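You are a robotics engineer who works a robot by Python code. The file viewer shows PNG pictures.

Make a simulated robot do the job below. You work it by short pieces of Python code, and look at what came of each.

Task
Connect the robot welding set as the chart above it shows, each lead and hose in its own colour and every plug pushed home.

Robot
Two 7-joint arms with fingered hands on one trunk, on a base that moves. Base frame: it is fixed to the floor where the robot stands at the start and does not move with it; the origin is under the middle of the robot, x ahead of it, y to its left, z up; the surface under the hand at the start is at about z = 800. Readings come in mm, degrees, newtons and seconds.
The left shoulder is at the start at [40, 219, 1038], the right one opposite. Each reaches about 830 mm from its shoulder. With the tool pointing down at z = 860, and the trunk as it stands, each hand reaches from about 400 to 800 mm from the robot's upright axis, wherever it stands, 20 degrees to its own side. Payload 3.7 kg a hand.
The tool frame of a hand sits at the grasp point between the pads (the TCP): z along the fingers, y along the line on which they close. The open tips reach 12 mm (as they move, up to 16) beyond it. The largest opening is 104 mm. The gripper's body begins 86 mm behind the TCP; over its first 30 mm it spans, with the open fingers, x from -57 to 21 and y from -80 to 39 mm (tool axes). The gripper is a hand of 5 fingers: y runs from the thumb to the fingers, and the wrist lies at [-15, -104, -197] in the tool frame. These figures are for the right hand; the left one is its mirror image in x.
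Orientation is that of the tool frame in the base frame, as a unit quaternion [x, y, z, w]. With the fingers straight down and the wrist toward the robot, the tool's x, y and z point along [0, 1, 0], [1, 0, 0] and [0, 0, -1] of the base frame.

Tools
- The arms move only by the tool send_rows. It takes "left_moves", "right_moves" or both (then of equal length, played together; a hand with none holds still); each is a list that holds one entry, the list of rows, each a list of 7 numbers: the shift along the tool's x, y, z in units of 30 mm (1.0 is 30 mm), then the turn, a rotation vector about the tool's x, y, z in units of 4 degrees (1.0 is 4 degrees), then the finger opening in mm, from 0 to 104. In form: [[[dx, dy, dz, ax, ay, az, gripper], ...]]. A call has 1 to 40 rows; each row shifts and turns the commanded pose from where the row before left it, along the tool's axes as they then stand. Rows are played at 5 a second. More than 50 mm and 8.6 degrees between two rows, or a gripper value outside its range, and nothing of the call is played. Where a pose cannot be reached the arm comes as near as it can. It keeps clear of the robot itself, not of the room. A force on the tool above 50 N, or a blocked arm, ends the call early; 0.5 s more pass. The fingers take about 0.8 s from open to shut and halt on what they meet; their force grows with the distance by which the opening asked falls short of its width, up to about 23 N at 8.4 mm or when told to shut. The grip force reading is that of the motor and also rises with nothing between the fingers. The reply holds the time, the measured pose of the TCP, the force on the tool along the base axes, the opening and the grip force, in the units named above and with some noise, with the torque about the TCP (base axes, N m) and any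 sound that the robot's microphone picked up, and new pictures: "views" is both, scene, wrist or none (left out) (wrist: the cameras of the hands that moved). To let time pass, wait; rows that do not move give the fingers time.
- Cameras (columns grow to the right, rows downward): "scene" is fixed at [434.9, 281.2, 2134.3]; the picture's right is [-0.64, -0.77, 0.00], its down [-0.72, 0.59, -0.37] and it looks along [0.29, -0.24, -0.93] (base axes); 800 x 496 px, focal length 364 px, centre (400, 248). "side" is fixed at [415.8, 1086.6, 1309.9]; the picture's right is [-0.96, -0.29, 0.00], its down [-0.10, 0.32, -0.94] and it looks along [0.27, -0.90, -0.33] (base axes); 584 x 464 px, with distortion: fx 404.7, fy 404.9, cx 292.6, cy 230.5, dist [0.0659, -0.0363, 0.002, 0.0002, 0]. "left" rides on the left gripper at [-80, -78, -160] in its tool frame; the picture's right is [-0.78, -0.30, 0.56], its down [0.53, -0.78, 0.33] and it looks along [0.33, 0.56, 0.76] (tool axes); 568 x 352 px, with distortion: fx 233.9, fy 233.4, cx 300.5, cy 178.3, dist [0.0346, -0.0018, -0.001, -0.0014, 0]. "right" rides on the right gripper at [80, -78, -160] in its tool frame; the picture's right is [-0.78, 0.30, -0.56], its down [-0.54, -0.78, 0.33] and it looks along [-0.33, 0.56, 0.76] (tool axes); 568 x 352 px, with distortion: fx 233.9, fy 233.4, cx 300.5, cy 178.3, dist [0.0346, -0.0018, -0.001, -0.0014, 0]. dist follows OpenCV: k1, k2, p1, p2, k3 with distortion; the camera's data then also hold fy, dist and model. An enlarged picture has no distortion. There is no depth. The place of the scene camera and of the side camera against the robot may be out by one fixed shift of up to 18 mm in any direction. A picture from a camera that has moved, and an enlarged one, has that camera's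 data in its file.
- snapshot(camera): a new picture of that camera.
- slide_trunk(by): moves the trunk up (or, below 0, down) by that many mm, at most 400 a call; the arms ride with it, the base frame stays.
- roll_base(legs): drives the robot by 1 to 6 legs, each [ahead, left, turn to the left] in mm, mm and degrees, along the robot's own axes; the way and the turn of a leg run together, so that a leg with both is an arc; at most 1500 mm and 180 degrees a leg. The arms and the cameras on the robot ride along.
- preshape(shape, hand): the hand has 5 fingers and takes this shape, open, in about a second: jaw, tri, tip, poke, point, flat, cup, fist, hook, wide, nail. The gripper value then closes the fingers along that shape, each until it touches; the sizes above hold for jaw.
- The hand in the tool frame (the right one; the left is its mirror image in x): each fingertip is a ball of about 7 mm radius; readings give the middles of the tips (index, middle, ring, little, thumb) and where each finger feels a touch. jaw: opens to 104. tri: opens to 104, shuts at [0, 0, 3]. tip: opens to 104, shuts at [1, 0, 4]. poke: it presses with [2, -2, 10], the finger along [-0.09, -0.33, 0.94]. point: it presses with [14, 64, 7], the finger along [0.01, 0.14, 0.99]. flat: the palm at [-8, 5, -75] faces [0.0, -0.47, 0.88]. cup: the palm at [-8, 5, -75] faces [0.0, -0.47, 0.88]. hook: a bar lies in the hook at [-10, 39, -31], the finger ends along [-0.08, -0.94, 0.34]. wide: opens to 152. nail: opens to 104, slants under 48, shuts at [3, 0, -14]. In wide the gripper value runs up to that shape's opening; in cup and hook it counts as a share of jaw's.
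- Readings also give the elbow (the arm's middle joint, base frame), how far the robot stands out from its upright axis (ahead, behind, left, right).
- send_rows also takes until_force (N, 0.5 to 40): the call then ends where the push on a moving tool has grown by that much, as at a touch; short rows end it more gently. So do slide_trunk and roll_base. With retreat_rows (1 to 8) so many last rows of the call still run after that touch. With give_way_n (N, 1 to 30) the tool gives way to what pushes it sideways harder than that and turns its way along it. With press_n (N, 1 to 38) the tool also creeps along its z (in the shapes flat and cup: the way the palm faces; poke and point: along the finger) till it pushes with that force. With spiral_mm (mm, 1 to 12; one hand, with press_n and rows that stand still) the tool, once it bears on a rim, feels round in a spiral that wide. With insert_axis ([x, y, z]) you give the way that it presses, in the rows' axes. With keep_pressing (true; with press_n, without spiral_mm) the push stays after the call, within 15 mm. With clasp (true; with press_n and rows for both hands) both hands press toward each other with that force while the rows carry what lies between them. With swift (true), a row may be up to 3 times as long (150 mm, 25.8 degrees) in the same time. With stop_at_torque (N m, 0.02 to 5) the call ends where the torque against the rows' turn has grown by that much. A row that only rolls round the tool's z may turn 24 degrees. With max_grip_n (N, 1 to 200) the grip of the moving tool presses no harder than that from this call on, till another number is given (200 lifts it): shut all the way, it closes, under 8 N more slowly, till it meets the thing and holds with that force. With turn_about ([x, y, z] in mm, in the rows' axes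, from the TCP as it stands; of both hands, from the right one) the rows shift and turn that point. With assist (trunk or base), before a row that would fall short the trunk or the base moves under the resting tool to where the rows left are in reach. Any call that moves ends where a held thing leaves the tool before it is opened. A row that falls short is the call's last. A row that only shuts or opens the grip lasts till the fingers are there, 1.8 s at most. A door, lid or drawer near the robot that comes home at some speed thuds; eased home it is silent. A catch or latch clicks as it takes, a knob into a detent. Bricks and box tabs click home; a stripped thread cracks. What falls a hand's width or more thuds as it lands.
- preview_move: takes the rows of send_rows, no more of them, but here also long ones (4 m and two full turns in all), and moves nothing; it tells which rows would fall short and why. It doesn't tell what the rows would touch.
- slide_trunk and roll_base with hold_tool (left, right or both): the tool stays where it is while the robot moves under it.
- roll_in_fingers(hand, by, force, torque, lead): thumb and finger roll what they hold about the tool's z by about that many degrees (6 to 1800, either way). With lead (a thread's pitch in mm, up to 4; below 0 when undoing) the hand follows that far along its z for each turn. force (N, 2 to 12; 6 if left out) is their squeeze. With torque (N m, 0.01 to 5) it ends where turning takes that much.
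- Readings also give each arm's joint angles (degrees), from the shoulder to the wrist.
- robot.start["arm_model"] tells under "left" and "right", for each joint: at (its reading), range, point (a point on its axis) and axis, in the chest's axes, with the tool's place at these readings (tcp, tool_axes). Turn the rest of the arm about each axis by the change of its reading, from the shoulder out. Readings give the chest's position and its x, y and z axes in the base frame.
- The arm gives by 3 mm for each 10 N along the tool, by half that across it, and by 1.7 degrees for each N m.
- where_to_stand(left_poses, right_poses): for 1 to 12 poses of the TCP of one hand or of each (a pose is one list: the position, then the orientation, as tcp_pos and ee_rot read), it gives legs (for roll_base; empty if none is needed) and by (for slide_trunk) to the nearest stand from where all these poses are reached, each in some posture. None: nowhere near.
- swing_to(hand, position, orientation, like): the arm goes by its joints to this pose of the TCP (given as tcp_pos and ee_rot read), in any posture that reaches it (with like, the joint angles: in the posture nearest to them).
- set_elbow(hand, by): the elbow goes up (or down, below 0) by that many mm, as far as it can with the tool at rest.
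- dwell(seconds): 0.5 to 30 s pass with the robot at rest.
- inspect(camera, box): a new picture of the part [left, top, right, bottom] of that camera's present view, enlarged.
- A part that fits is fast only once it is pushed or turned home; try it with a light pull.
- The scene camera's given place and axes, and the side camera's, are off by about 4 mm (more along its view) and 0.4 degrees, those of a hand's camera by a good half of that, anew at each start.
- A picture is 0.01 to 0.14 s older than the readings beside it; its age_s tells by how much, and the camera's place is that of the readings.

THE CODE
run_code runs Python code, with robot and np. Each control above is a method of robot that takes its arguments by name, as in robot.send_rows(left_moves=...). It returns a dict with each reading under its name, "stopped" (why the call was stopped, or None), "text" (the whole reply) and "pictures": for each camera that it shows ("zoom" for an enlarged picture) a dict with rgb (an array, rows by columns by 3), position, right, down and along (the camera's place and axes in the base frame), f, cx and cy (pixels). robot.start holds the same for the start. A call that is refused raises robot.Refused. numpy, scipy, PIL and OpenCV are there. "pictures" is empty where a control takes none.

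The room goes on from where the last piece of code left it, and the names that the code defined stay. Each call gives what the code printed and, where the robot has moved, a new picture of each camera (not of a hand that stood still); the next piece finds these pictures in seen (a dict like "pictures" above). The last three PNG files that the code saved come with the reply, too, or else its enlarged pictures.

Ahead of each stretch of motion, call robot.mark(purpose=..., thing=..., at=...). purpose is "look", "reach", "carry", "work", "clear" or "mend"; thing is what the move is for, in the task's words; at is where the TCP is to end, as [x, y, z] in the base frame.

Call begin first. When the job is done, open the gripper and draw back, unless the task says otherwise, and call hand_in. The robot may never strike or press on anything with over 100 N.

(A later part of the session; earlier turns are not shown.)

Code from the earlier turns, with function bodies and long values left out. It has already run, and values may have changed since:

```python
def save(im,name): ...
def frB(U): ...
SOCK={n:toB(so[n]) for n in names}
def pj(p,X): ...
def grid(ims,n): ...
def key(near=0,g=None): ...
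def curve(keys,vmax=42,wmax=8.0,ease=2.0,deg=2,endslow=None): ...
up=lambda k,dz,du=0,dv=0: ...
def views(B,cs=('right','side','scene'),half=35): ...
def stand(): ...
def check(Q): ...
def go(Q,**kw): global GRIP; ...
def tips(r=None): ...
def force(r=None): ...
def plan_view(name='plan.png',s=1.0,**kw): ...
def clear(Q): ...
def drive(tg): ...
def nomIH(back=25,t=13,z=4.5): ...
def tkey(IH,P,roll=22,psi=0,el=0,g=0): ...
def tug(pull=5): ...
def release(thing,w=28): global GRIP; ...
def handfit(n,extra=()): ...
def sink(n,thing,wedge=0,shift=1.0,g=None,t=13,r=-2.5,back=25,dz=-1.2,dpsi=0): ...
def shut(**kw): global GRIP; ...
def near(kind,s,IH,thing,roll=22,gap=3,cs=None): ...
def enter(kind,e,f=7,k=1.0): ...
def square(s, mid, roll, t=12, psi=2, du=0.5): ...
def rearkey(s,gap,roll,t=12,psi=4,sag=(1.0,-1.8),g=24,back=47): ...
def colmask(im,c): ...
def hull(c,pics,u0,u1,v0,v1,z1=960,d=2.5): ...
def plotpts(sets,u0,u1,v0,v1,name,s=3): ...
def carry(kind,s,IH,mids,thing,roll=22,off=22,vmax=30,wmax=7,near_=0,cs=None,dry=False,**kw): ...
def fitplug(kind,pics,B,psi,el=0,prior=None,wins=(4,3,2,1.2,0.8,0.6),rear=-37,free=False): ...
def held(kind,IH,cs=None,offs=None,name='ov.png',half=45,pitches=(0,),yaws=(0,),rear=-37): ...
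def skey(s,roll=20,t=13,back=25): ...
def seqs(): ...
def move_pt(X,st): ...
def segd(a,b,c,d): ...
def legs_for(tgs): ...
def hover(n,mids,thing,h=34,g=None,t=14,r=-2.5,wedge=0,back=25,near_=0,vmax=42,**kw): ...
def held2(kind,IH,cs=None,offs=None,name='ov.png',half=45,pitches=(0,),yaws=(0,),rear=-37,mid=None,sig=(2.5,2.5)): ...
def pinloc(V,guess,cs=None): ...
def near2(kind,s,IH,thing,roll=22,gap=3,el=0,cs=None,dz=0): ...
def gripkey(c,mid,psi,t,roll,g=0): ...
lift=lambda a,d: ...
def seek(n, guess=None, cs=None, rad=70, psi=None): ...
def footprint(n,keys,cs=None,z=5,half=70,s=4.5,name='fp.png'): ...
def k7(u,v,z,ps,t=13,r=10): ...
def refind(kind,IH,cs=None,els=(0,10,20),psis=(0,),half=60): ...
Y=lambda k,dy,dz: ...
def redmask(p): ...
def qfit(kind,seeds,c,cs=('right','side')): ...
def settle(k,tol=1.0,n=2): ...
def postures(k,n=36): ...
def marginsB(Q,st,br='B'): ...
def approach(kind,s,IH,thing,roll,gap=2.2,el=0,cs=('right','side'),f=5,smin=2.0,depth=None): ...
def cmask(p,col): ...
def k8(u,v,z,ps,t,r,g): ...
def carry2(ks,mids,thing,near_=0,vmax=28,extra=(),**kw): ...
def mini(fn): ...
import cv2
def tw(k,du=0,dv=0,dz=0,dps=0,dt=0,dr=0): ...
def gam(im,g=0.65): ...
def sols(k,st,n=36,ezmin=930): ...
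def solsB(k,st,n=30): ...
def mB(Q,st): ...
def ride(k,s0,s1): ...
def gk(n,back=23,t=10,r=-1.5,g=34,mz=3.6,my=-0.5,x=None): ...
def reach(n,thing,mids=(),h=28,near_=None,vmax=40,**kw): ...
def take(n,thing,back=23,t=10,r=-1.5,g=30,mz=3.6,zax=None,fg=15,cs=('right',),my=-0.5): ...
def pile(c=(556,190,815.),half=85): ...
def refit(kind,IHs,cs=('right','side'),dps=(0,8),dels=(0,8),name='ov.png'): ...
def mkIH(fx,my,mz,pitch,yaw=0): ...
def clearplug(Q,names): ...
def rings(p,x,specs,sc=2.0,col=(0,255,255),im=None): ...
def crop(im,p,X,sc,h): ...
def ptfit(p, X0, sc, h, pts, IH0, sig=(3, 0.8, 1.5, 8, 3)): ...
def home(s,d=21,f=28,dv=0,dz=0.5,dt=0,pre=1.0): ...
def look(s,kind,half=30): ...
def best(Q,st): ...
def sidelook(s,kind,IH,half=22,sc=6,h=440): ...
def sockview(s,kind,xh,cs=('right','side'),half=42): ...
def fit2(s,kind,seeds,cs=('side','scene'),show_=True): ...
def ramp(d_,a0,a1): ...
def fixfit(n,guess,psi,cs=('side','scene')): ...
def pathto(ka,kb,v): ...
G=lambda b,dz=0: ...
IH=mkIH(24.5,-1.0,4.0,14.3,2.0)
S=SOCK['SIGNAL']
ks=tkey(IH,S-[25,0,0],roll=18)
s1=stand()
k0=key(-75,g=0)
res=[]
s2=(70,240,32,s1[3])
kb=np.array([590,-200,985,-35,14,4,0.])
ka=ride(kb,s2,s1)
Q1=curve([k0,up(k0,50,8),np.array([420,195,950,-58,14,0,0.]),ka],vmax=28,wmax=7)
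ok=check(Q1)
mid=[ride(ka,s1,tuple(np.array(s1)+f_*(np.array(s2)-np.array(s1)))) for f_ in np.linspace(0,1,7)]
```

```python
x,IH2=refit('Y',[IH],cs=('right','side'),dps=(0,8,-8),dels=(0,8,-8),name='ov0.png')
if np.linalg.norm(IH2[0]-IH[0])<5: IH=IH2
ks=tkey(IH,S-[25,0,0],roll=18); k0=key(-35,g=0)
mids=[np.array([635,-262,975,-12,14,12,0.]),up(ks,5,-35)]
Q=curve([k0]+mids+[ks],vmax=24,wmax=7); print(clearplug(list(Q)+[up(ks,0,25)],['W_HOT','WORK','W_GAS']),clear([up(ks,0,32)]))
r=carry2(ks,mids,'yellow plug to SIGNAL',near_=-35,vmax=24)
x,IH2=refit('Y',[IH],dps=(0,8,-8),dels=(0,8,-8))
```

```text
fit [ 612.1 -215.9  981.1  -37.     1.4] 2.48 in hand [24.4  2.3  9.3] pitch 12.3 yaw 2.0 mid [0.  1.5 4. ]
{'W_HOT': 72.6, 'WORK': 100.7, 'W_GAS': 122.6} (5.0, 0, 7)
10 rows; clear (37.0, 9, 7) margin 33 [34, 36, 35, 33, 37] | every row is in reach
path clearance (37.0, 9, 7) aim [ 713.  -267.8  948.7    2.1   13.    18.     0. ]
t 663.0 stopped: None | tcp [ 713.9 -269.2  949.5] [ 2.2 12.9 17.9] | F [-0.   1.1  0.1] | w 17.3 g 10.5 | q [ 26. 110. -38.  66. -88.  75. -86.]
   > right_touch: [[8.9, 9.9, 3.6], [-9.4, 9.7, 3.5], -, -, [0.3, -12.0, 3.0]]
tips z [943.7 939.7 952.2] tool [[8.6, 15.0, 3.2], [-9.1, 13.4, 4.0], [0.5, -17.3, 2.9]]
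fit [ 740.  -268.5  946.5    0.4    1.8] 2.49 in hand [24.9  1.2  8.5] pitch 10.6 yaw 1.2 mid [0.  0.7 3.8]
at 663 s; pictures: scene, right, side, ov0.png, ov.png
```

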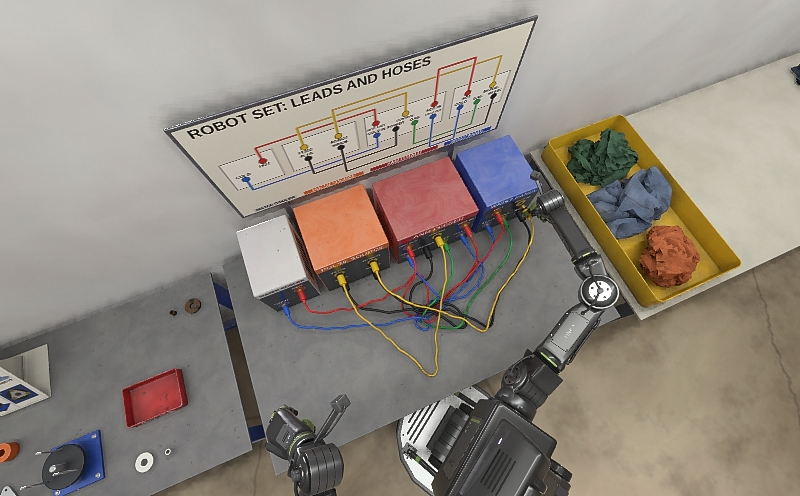

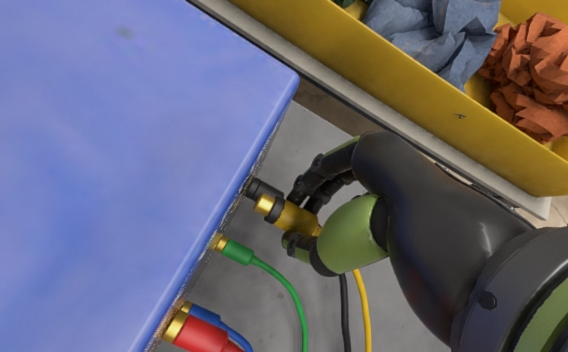

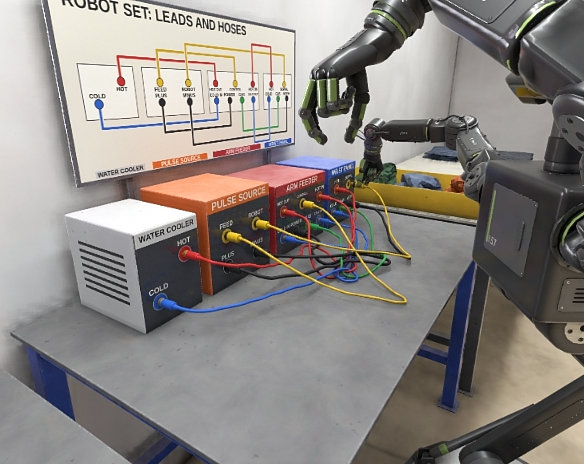

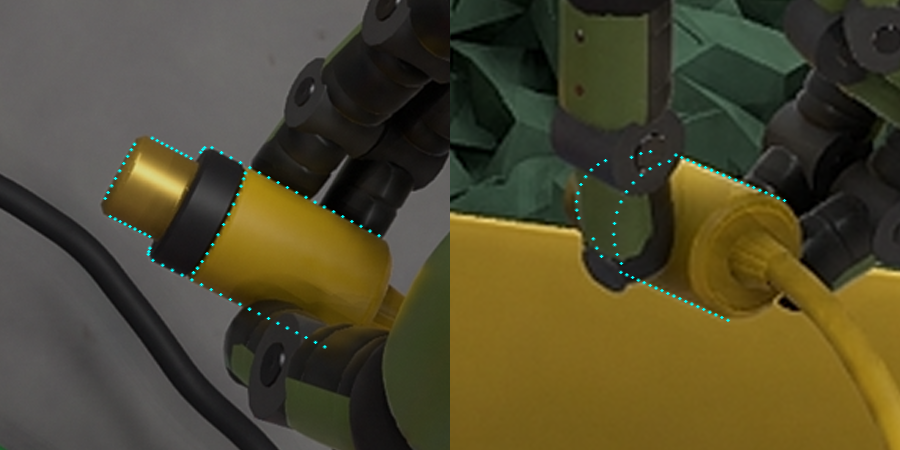

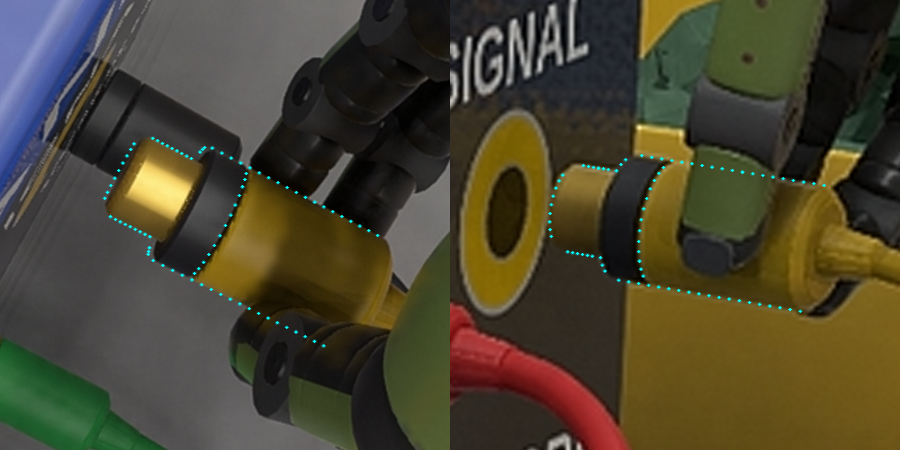

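```python
IH=((IH[0]+IH2[0]*2)/3,(IH[1]+IH2[1])/np.linalg.norm(IH[1]+IH2[1]))
x,IH,e=approach('Y','SIGNAL',IH,'yellow plug into SIGNAL',roll=18,gap=2.5,smin=1.5)
```

```text
aim [ 723.4 -268.3  948.3    1.7   12.    18.     0. ] home clearance (11.7, 0, 7)
t 663.9 stopped: None | tcp [ 724.5 -267.1  949.9] [ 2.  12.6 18.1] | F [0.3 0.8 0.2] | w 17.3 g 10.9 | q [ 22. 108. -32.  62. -90.  78. -88.]
   > right_touch: [[9.3, 10.1, 3.2], [-9.2, 9.1, 4.6], -, -, [0.0, -12.0, 3.8]]
near [ 749.5 -265.8  945.6    0.4    1.4] 2.48 tip [-2.4  2.2  1.4]
t 665.0 stopped: None | tcp [ 723.4 -269.7  946.8] [ 2.  12.6 18.1] | F [ 0.2 -0.3 -0.9] | w 17.3 g 10.3 | q [ 22. 108. -33.  62. -90.  77. -88.]
   > right_touch: [[8.7, 10.0, 2.6], [-8.7, 9.0, 3.3], -, -, [-0.1, -12.2, 2.7]]
left over [1.5 0.4 1.7]
t 666.8 stopped: stopped in row 6 (right hand): the force on the tool changed by as much as was asked; the commanded pose now lies on the row's line, as far along as the tool got | tcp [ 730.2 -270.6  947.8] [ 1.5 12.  18.2] | F [-1.7  0.1 -0.6] | w 16.1 g 14.7 | q [ 18. 106. -27.  59. -92.  79. -89.]
   > right_touch: [[8.6, 10.0, 3.1], [-8.1, 8.7, 3.7], -, -, [-0.1, -12.4, 3.2]]
tips z [941.5 938.5 950.6] tool [[8.4, 14.8, 3.6], [-8.3, 13.4, 3.7], [1.6, -16.9, 3.0]]
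in [ 756.7 -268.2  944.4   -0.2    0.1] 1.95 tip [ 4.8 -0.3 -0.1]
at 667 s; pictures: scene, right, side, ov.png
```

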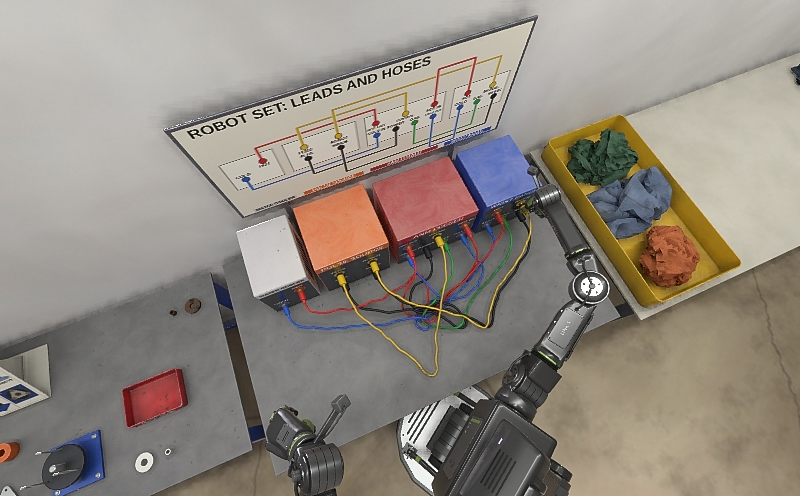

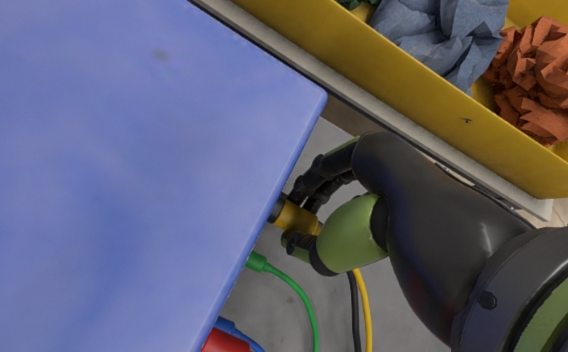

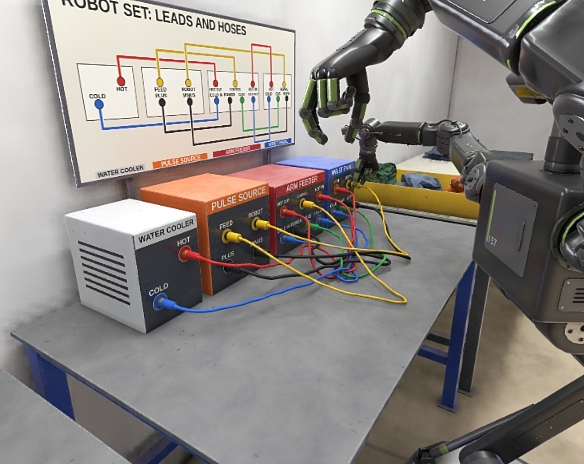

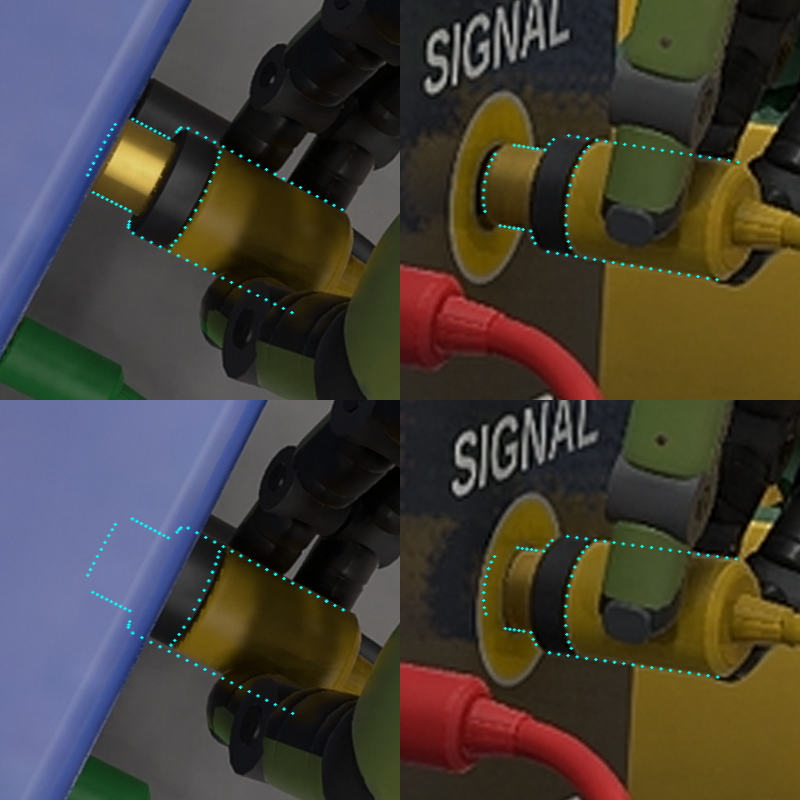

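```python
r=home('SIGNAL',d=21,dz=0.8,dv=0.5,dt=0.5); print('heard' in r['text'])
```

```text
t 667.7 stopped: None | tcp [ 731.2 -270.1  949.9] [ 1.5 12.  18.2] | F [-2.8  0.5  0.5] | w 12.8 g 23.3 | q [ 17. 105. -26.  59. -92.  79. -89.]
   > right_touch: [[8.0, 10.2, 4.0], [-6.6, 9.4, 4.7], -, -, [1.4, -12.4, 3.3]]
t 669.7 stopped: None | tcp [ 746.8 -272.4  948.9] [ 1.1 11.7 17.9] | F [-19.1  -2.1  -2. ] | w 12.1 g 23.2 | q [  0. 103.  -8.  51. -93.  80. -92.]
   > right_touch: [[8.7, 9.0, 3.9], [-8.8, 8.6, 3.4], -, -, [-8.5, -12.1, 0.9]]
   > heard: snap
tips z [942.9 938.2 950.7] tool [[8.9, 13.0, 4.0], [-8.9, 14.1, 5.0], [-8.1, -16.6, 1.9]]
True
at 670 s; pictures: scene, right, side
```

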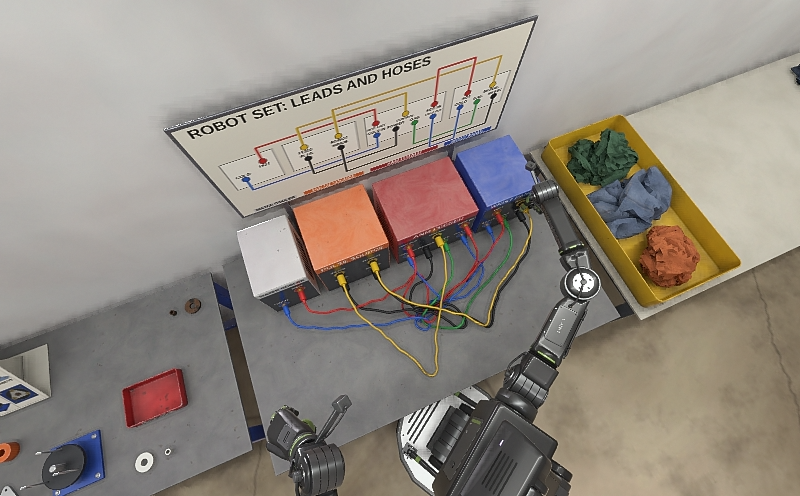

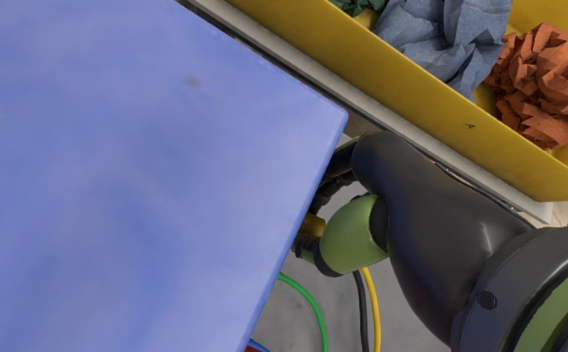

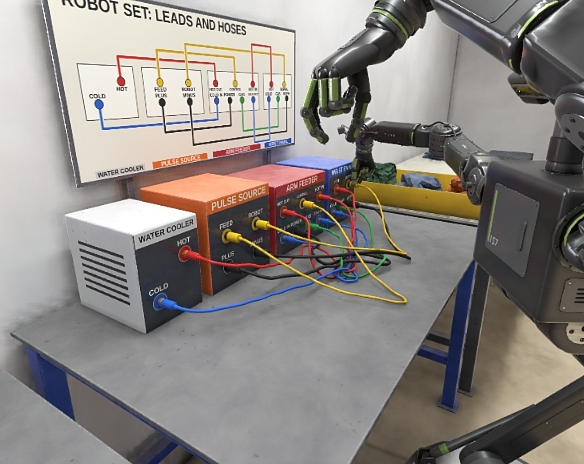

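```python
robot.mark(purpose='work',thing='yellow plug in SIGNAL, light pull',at=frB(up(key(0,g=0),0,-4)[:3]).tolist())
r=tug(5); print(force()); tips()
```

```text
t 670.5 stopped: None | tcp [ 740.6 -269.   949.6] [ 1.6 12.8 17.9] | F [ 4.7 -2.5 -1.8] | w 12.1 g 23.1 | q [ 15. 104. -22.  58. -94.  80. -89.]
   > right_touch: [[10.4, 10.4, 3.7], [-8.3, 9.1, 5.2], -, -, [-3.2, -11.8, 2.5]]
[ 4.7 -2.5 -1.8]
tips z [943.1 939.2 951.1] tool [[10.0, 14.7, 4.4], [-8.0, 13.7, 4.9], [-4.0, -16.6, 3.0]]
at 671 s; pictures: scene, right, left, side
```

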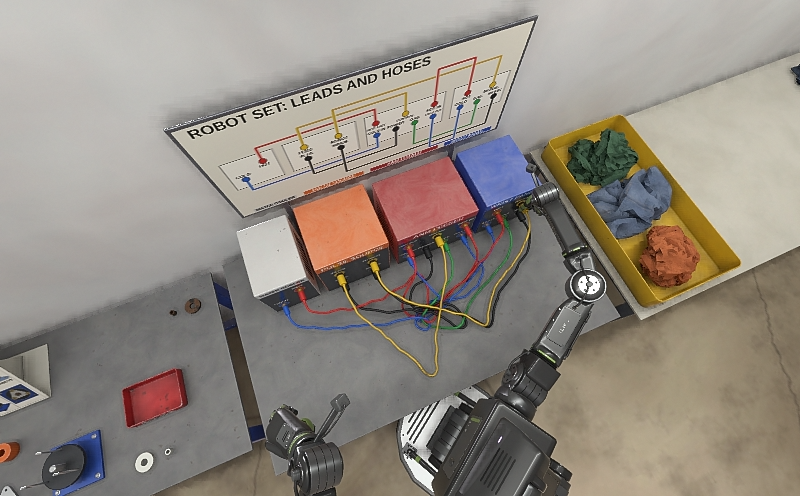

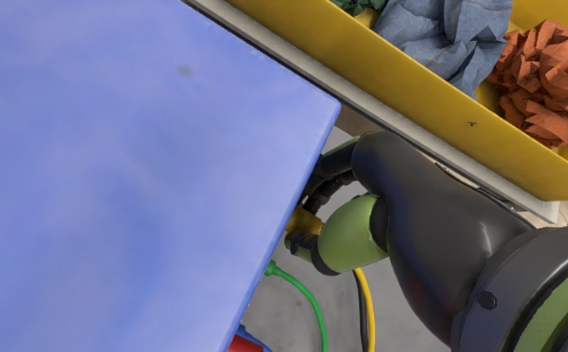

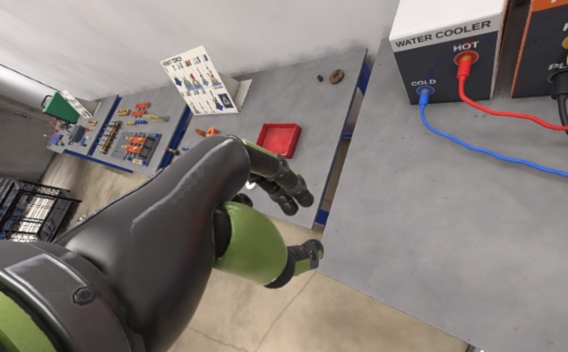

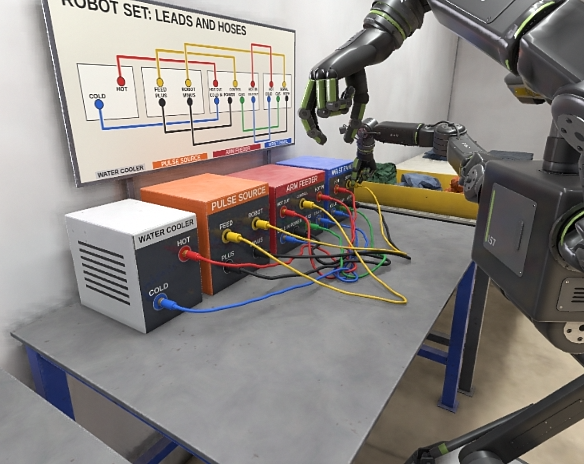

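```python
release('yellow plug in SIGNAL',38)
k0=key(0); a=lift(k0,42); a[0]-=10
kq=np.array([580,-290,1050,-28,14,4,60.])
Q=curve([k0,a,kq],vmax=35); ok=check(Q); print(mB(Q,stand()),clearplug(Q,['W_HOT']))
if ok:
    robot.mark(purpose='clear',thing='yellow plug in SIGNAL',at=frB(kq[:3]).tolist())
    r=go(Q)
```

```text
t 672.6 stopped: None | tcp [ 740.7 -269.2  950.5] [ 1.6 12.6 17.8] | F [1.5 0.  0.2] | w 38.9 g 0.0 | q [ 14. 104. -21.  57. -94.  80. -89.]
   > right_mean force: [1.13, -0.77, -0.52]
8 rows; clear (14.0, 0, 7) margin 36 [38, 36, 36, 41] | every row is in reach
[38, 36, 31, 28, 24, 19, 17, 15] {'W_HOT': 80.8}
t 675.1 stopped: None | tcp [ 575.1 -291.9 1050.1] [-28.   13.9   4.3] | F [-0.2 -0.5  0.2] | w 59.6 g 0.2 | q [ 31. 134. -46.  90. -88.  92. -53.]
at 675 s; pictures: scene, right, side
```

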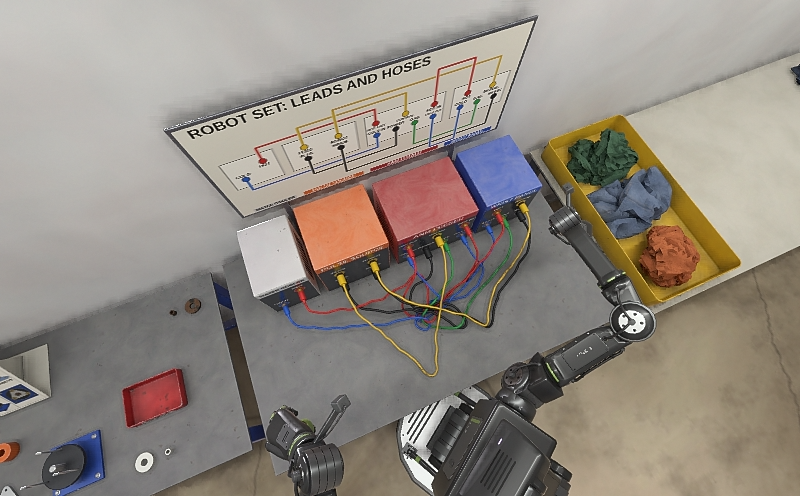

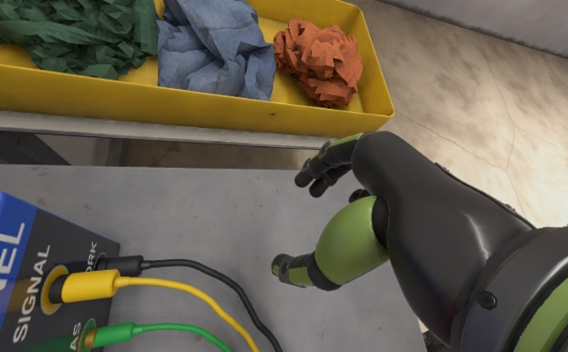

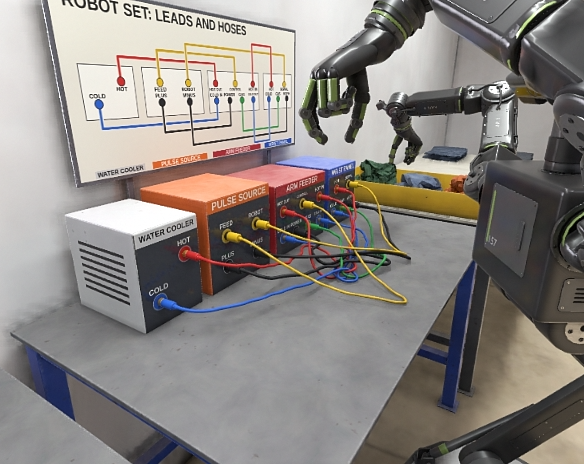

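```python
KIND={'C_COLD':'B','COLDIN':'B','COLDOUT':'B','W_COLD':'B','C_HOT':'R','HOTOUT':'R','HOTIN':'R','W_HOT':'R','FEED':'Y','CONTROL':'Y','ROBOT':'Y','SIGNAL':'Y','PLUS':'K','POWER':'K','MINUS':'K','WORK':'K','GAS':'G','W_GAS':'G'}
out={'side':[],'scene':[]}
for s,kd in KIND.items():
    X0=SOCK[s]-np.array([18,0,0]); V=views(X0,cs=('side','scene'),half=38)
    for c_ in V:
        im=cv2.resize(V[c_]['rgb'],None,fx=1,fy=1); p=V[c_]; uv=pj(p,frB(X0)[None])[0]; sc_=p['f']/np.linalg.norm(frB(X0)-p['position']); h_=36*sc_
        M=np.array([[150/h_,0,150-uv[0]*150/h_],[0,150/h_,150-uv[1]*150/h_]]); im=cv2.warpAffine(im,M,(300,300),flags=cv2.INTER_CUBIC); im=np.clip(im*1.25,0,255).astype(np.uint8)
        cv2.putText(im,s,(4,292),cv2.FONT_HERSHEY_SIMPLEX,0.6,(0,255,255),2); out[c_].append(im)
save(grid(out['side'],6),'v_side.png'); save(grid(out['scene'],6),'v_scene.png')
z=robot.inspect(camera='scene',box=[160,10,545,235])['pictures']['zoom']['rgb']; save(cv2.resize(z,None,fx=1600/z.shape[1],fy=1600/z.shape[1],interpolation=cv2.INTER_CUBIC),'chart.png')
```

```text
at 675 s; pictures: v_side.png, v_scene.png, chart.png
```

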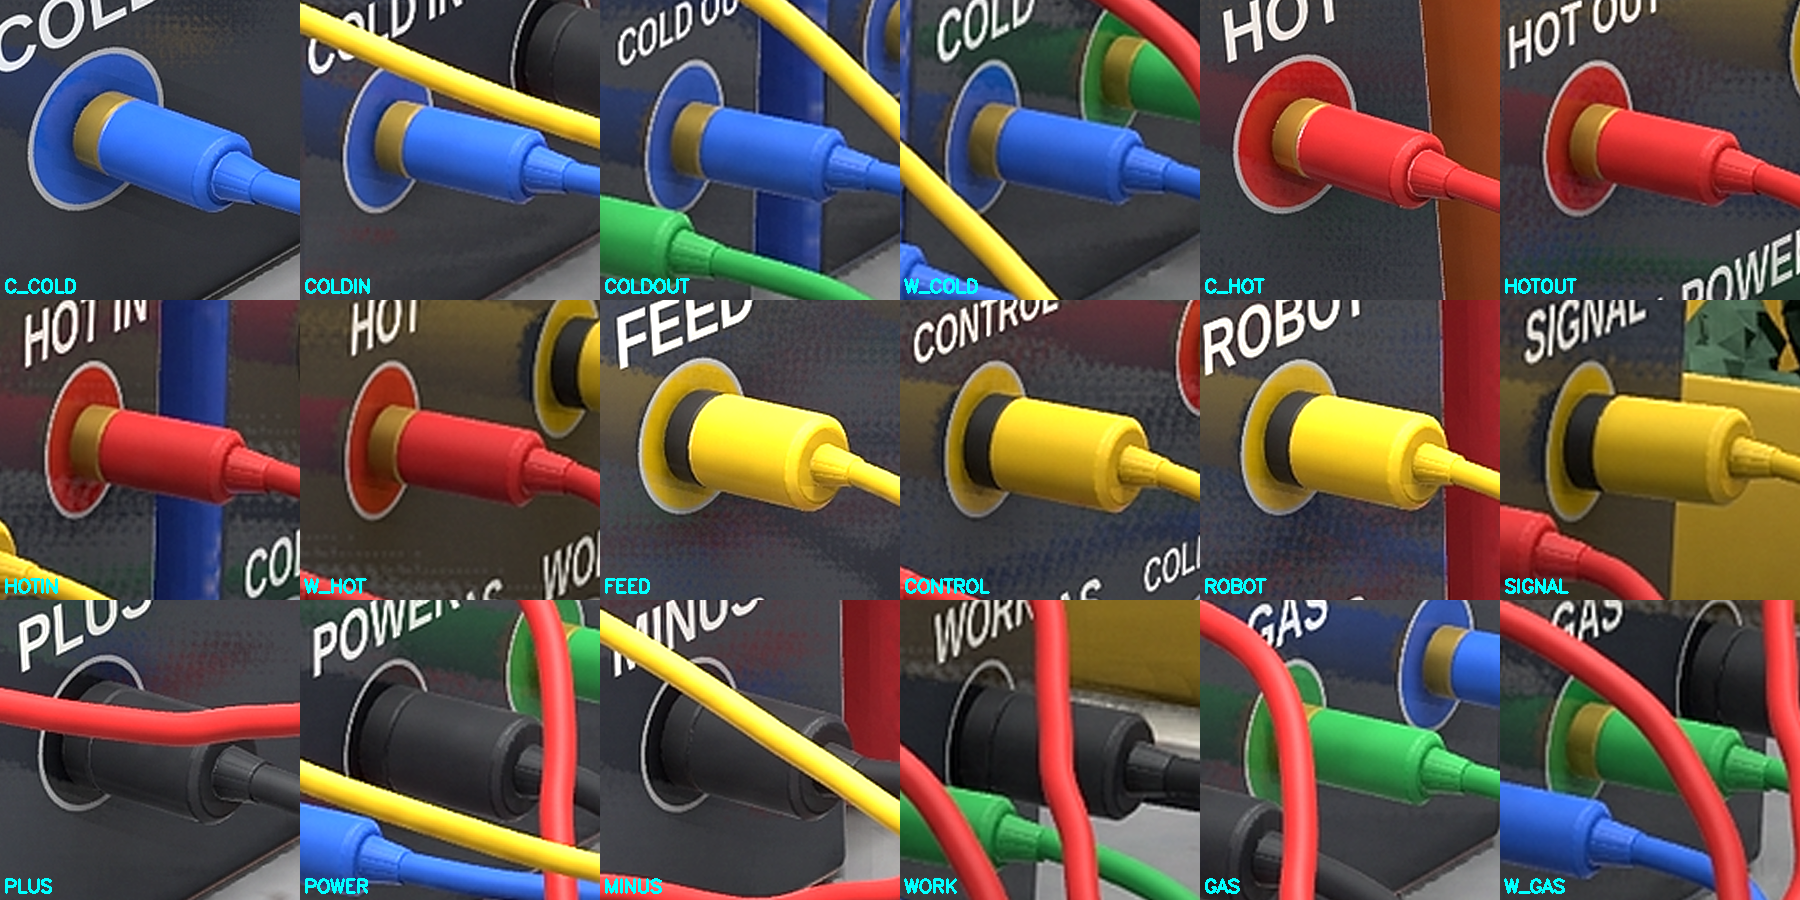

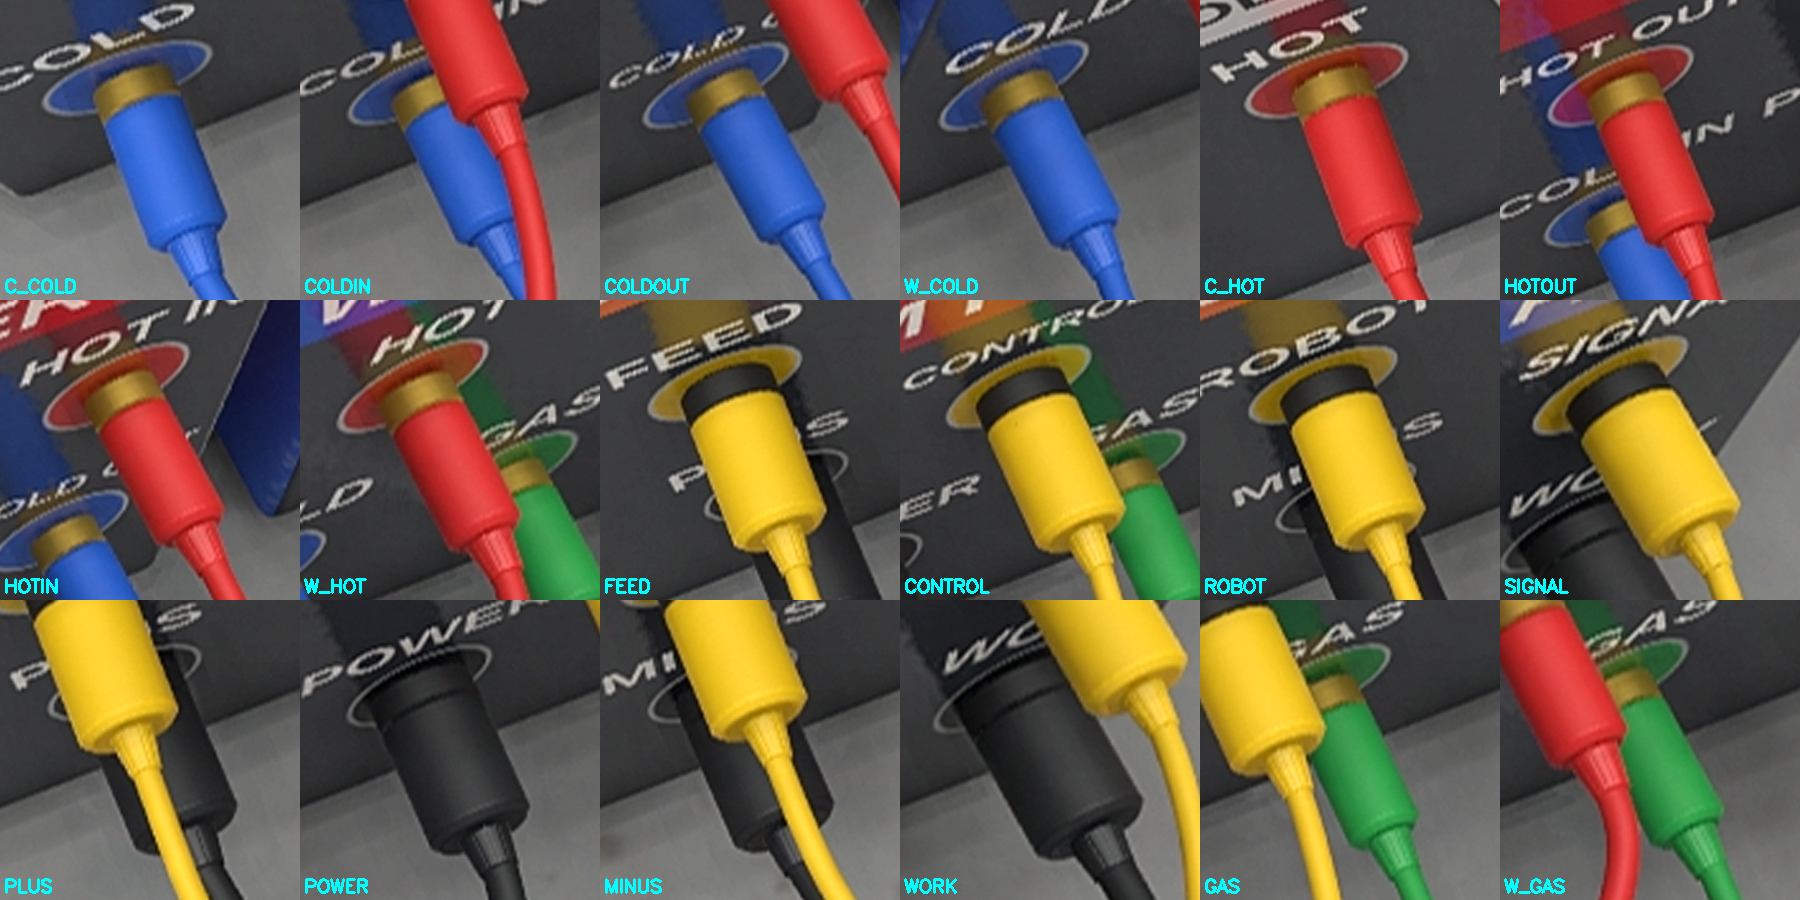

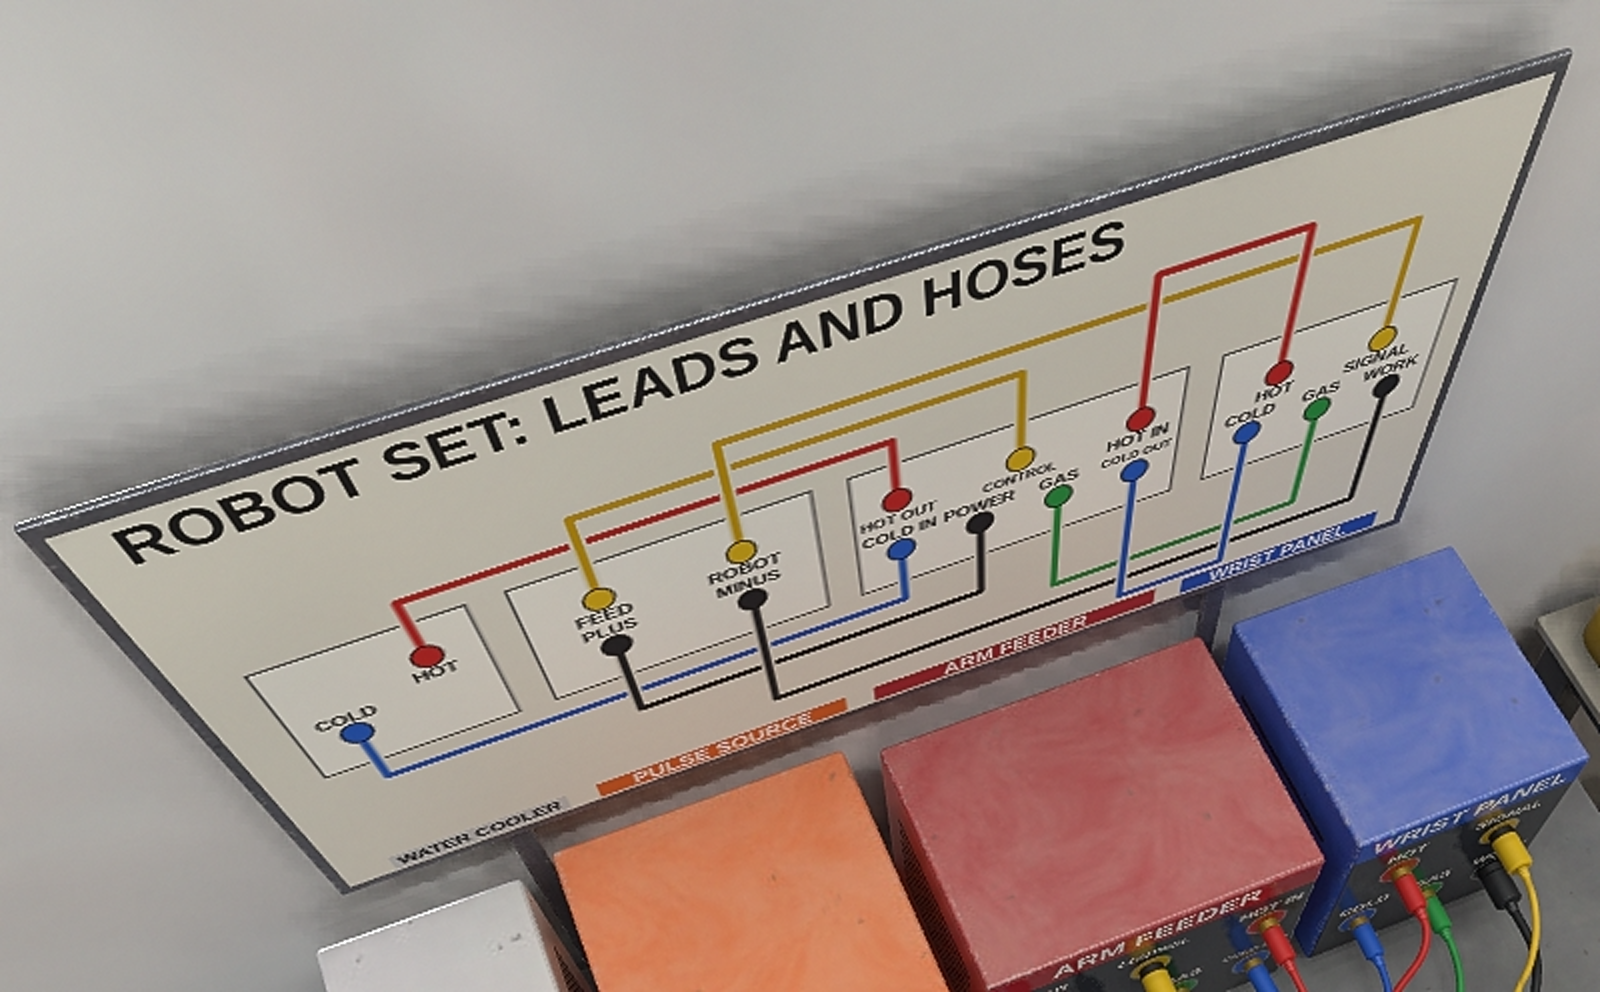

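```python
T=plan_view('plan.png',1.5,u0=300,v0=-380,v1=720)
z=robot.inspect(camera='scene',box=[385,270,485,345])['pictures']['zoom']['rgb']; save(np.clip(cv2.resize(z,None,fx=1400/z.shape[1],fy=1400/z.shape[1],interpolation=cv2.INTER_CUBIC)*1.3,0,255).astype(np.uint8),'t1.png')
z=robot.inspect(camera='side',box=[285,205,415,295])['pictures']['zoom']['rgb']; save(np.clip(cv2.resize(z,None,fx=1400/z.shape[1],fy=1400/z.shape[1],interpolation=cv2.INTER_CUBIC)*1.2,0,255).astype(np.uint8),'t2.png')
```

```text
Traceback (most recent call last):
  File "code333", line 1, in <module>
    T=plan_view('plan.png',1.5,u0=300,v0=-380,v1=720)
  File "code51", line 9, in plan_view
    k=dict(u0=255,u1=790,v0=-410,v1=860); k.update(kw); save(ortho(T,ZT+8,s=s,**k),name); return T
                                                             ~~~~~^^^^^^^^^^^^^^^^
  File "code5", line 26, in ortho
    r=int((u1-u)*s); out[r,::4]=255; cv2.putText(out,str(u),(2,r-2),0,0.4,(255,255,255),1)
                     ~~~^^^^^^^
IndexError: index 735 is out of bounds for axis 0 with size 735
at 675 s; pictures: 2421_zoom.png, 2422_zoom.png, 2423_zoom.png
```

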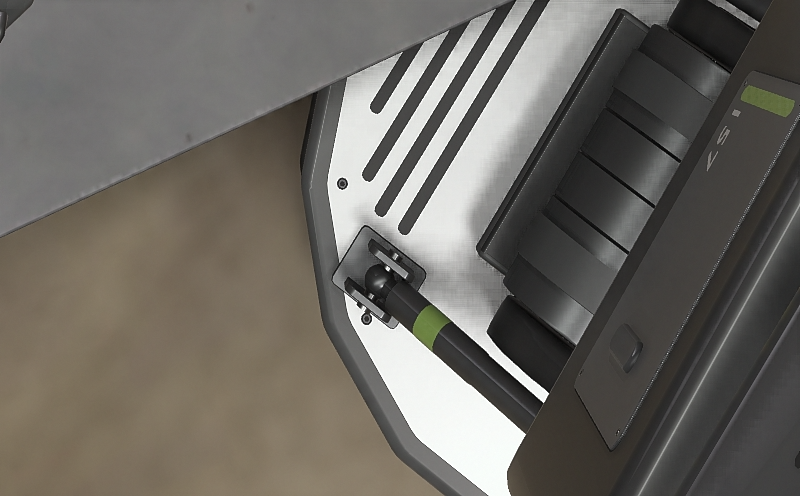

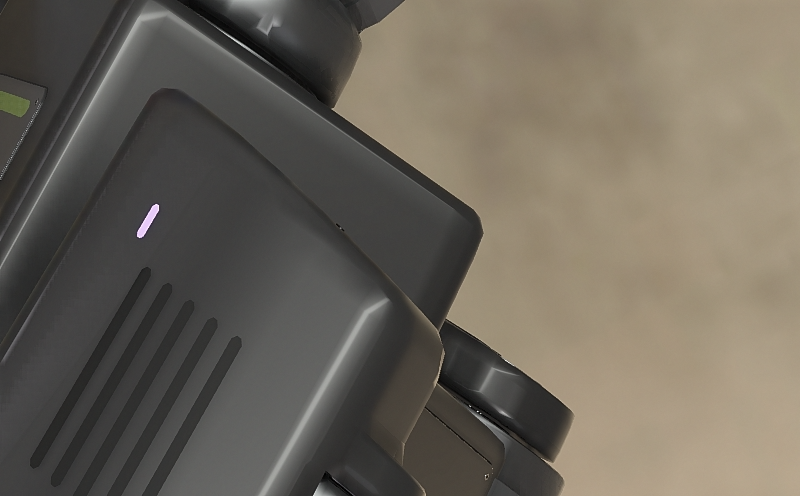

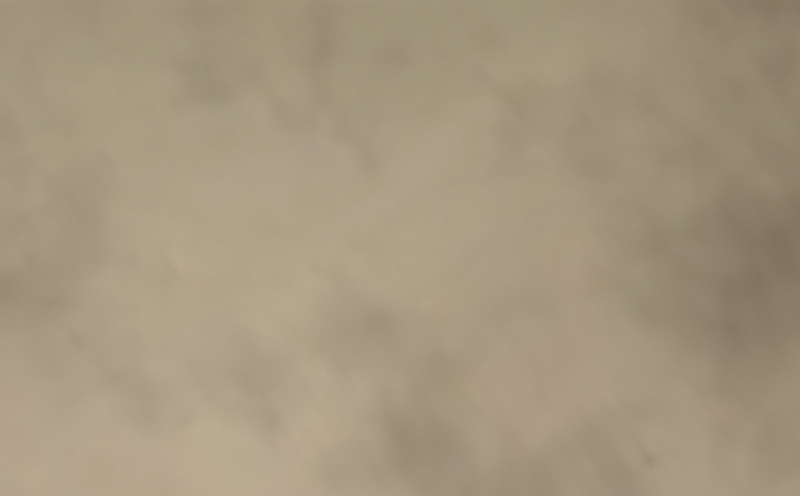

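```python
T=plan_view('plan.png',1.5,u0=310,v0=-380,v1=720)
z=robot.inspect(camera='scene',box=[385,270,485,345])['pictures']['zoom']['rgb']; save(np.clip(cv2.resize(z,None,fx=1400/z.shape[1],fy=1400/z.shape[1],interpolation=cv2.INTER_CUBIC)*1.3,0,255).astype(np.uint8),'t1.png')
z=robot.inspect(camera='side',box=[285,205,415,295])['pictures']['zoom']['rgb']; save(np.clip(cv2.resize(z,None,fx=1400/z.shape[1],fy=1400/z.shape[1],interpolation=cv2.INTER_CUBIC)*1.2,0,255).astype(np.uint8),'t2.png')
```

```text
at 675 s; pictures: plan.png, t1.png, t2.png
```

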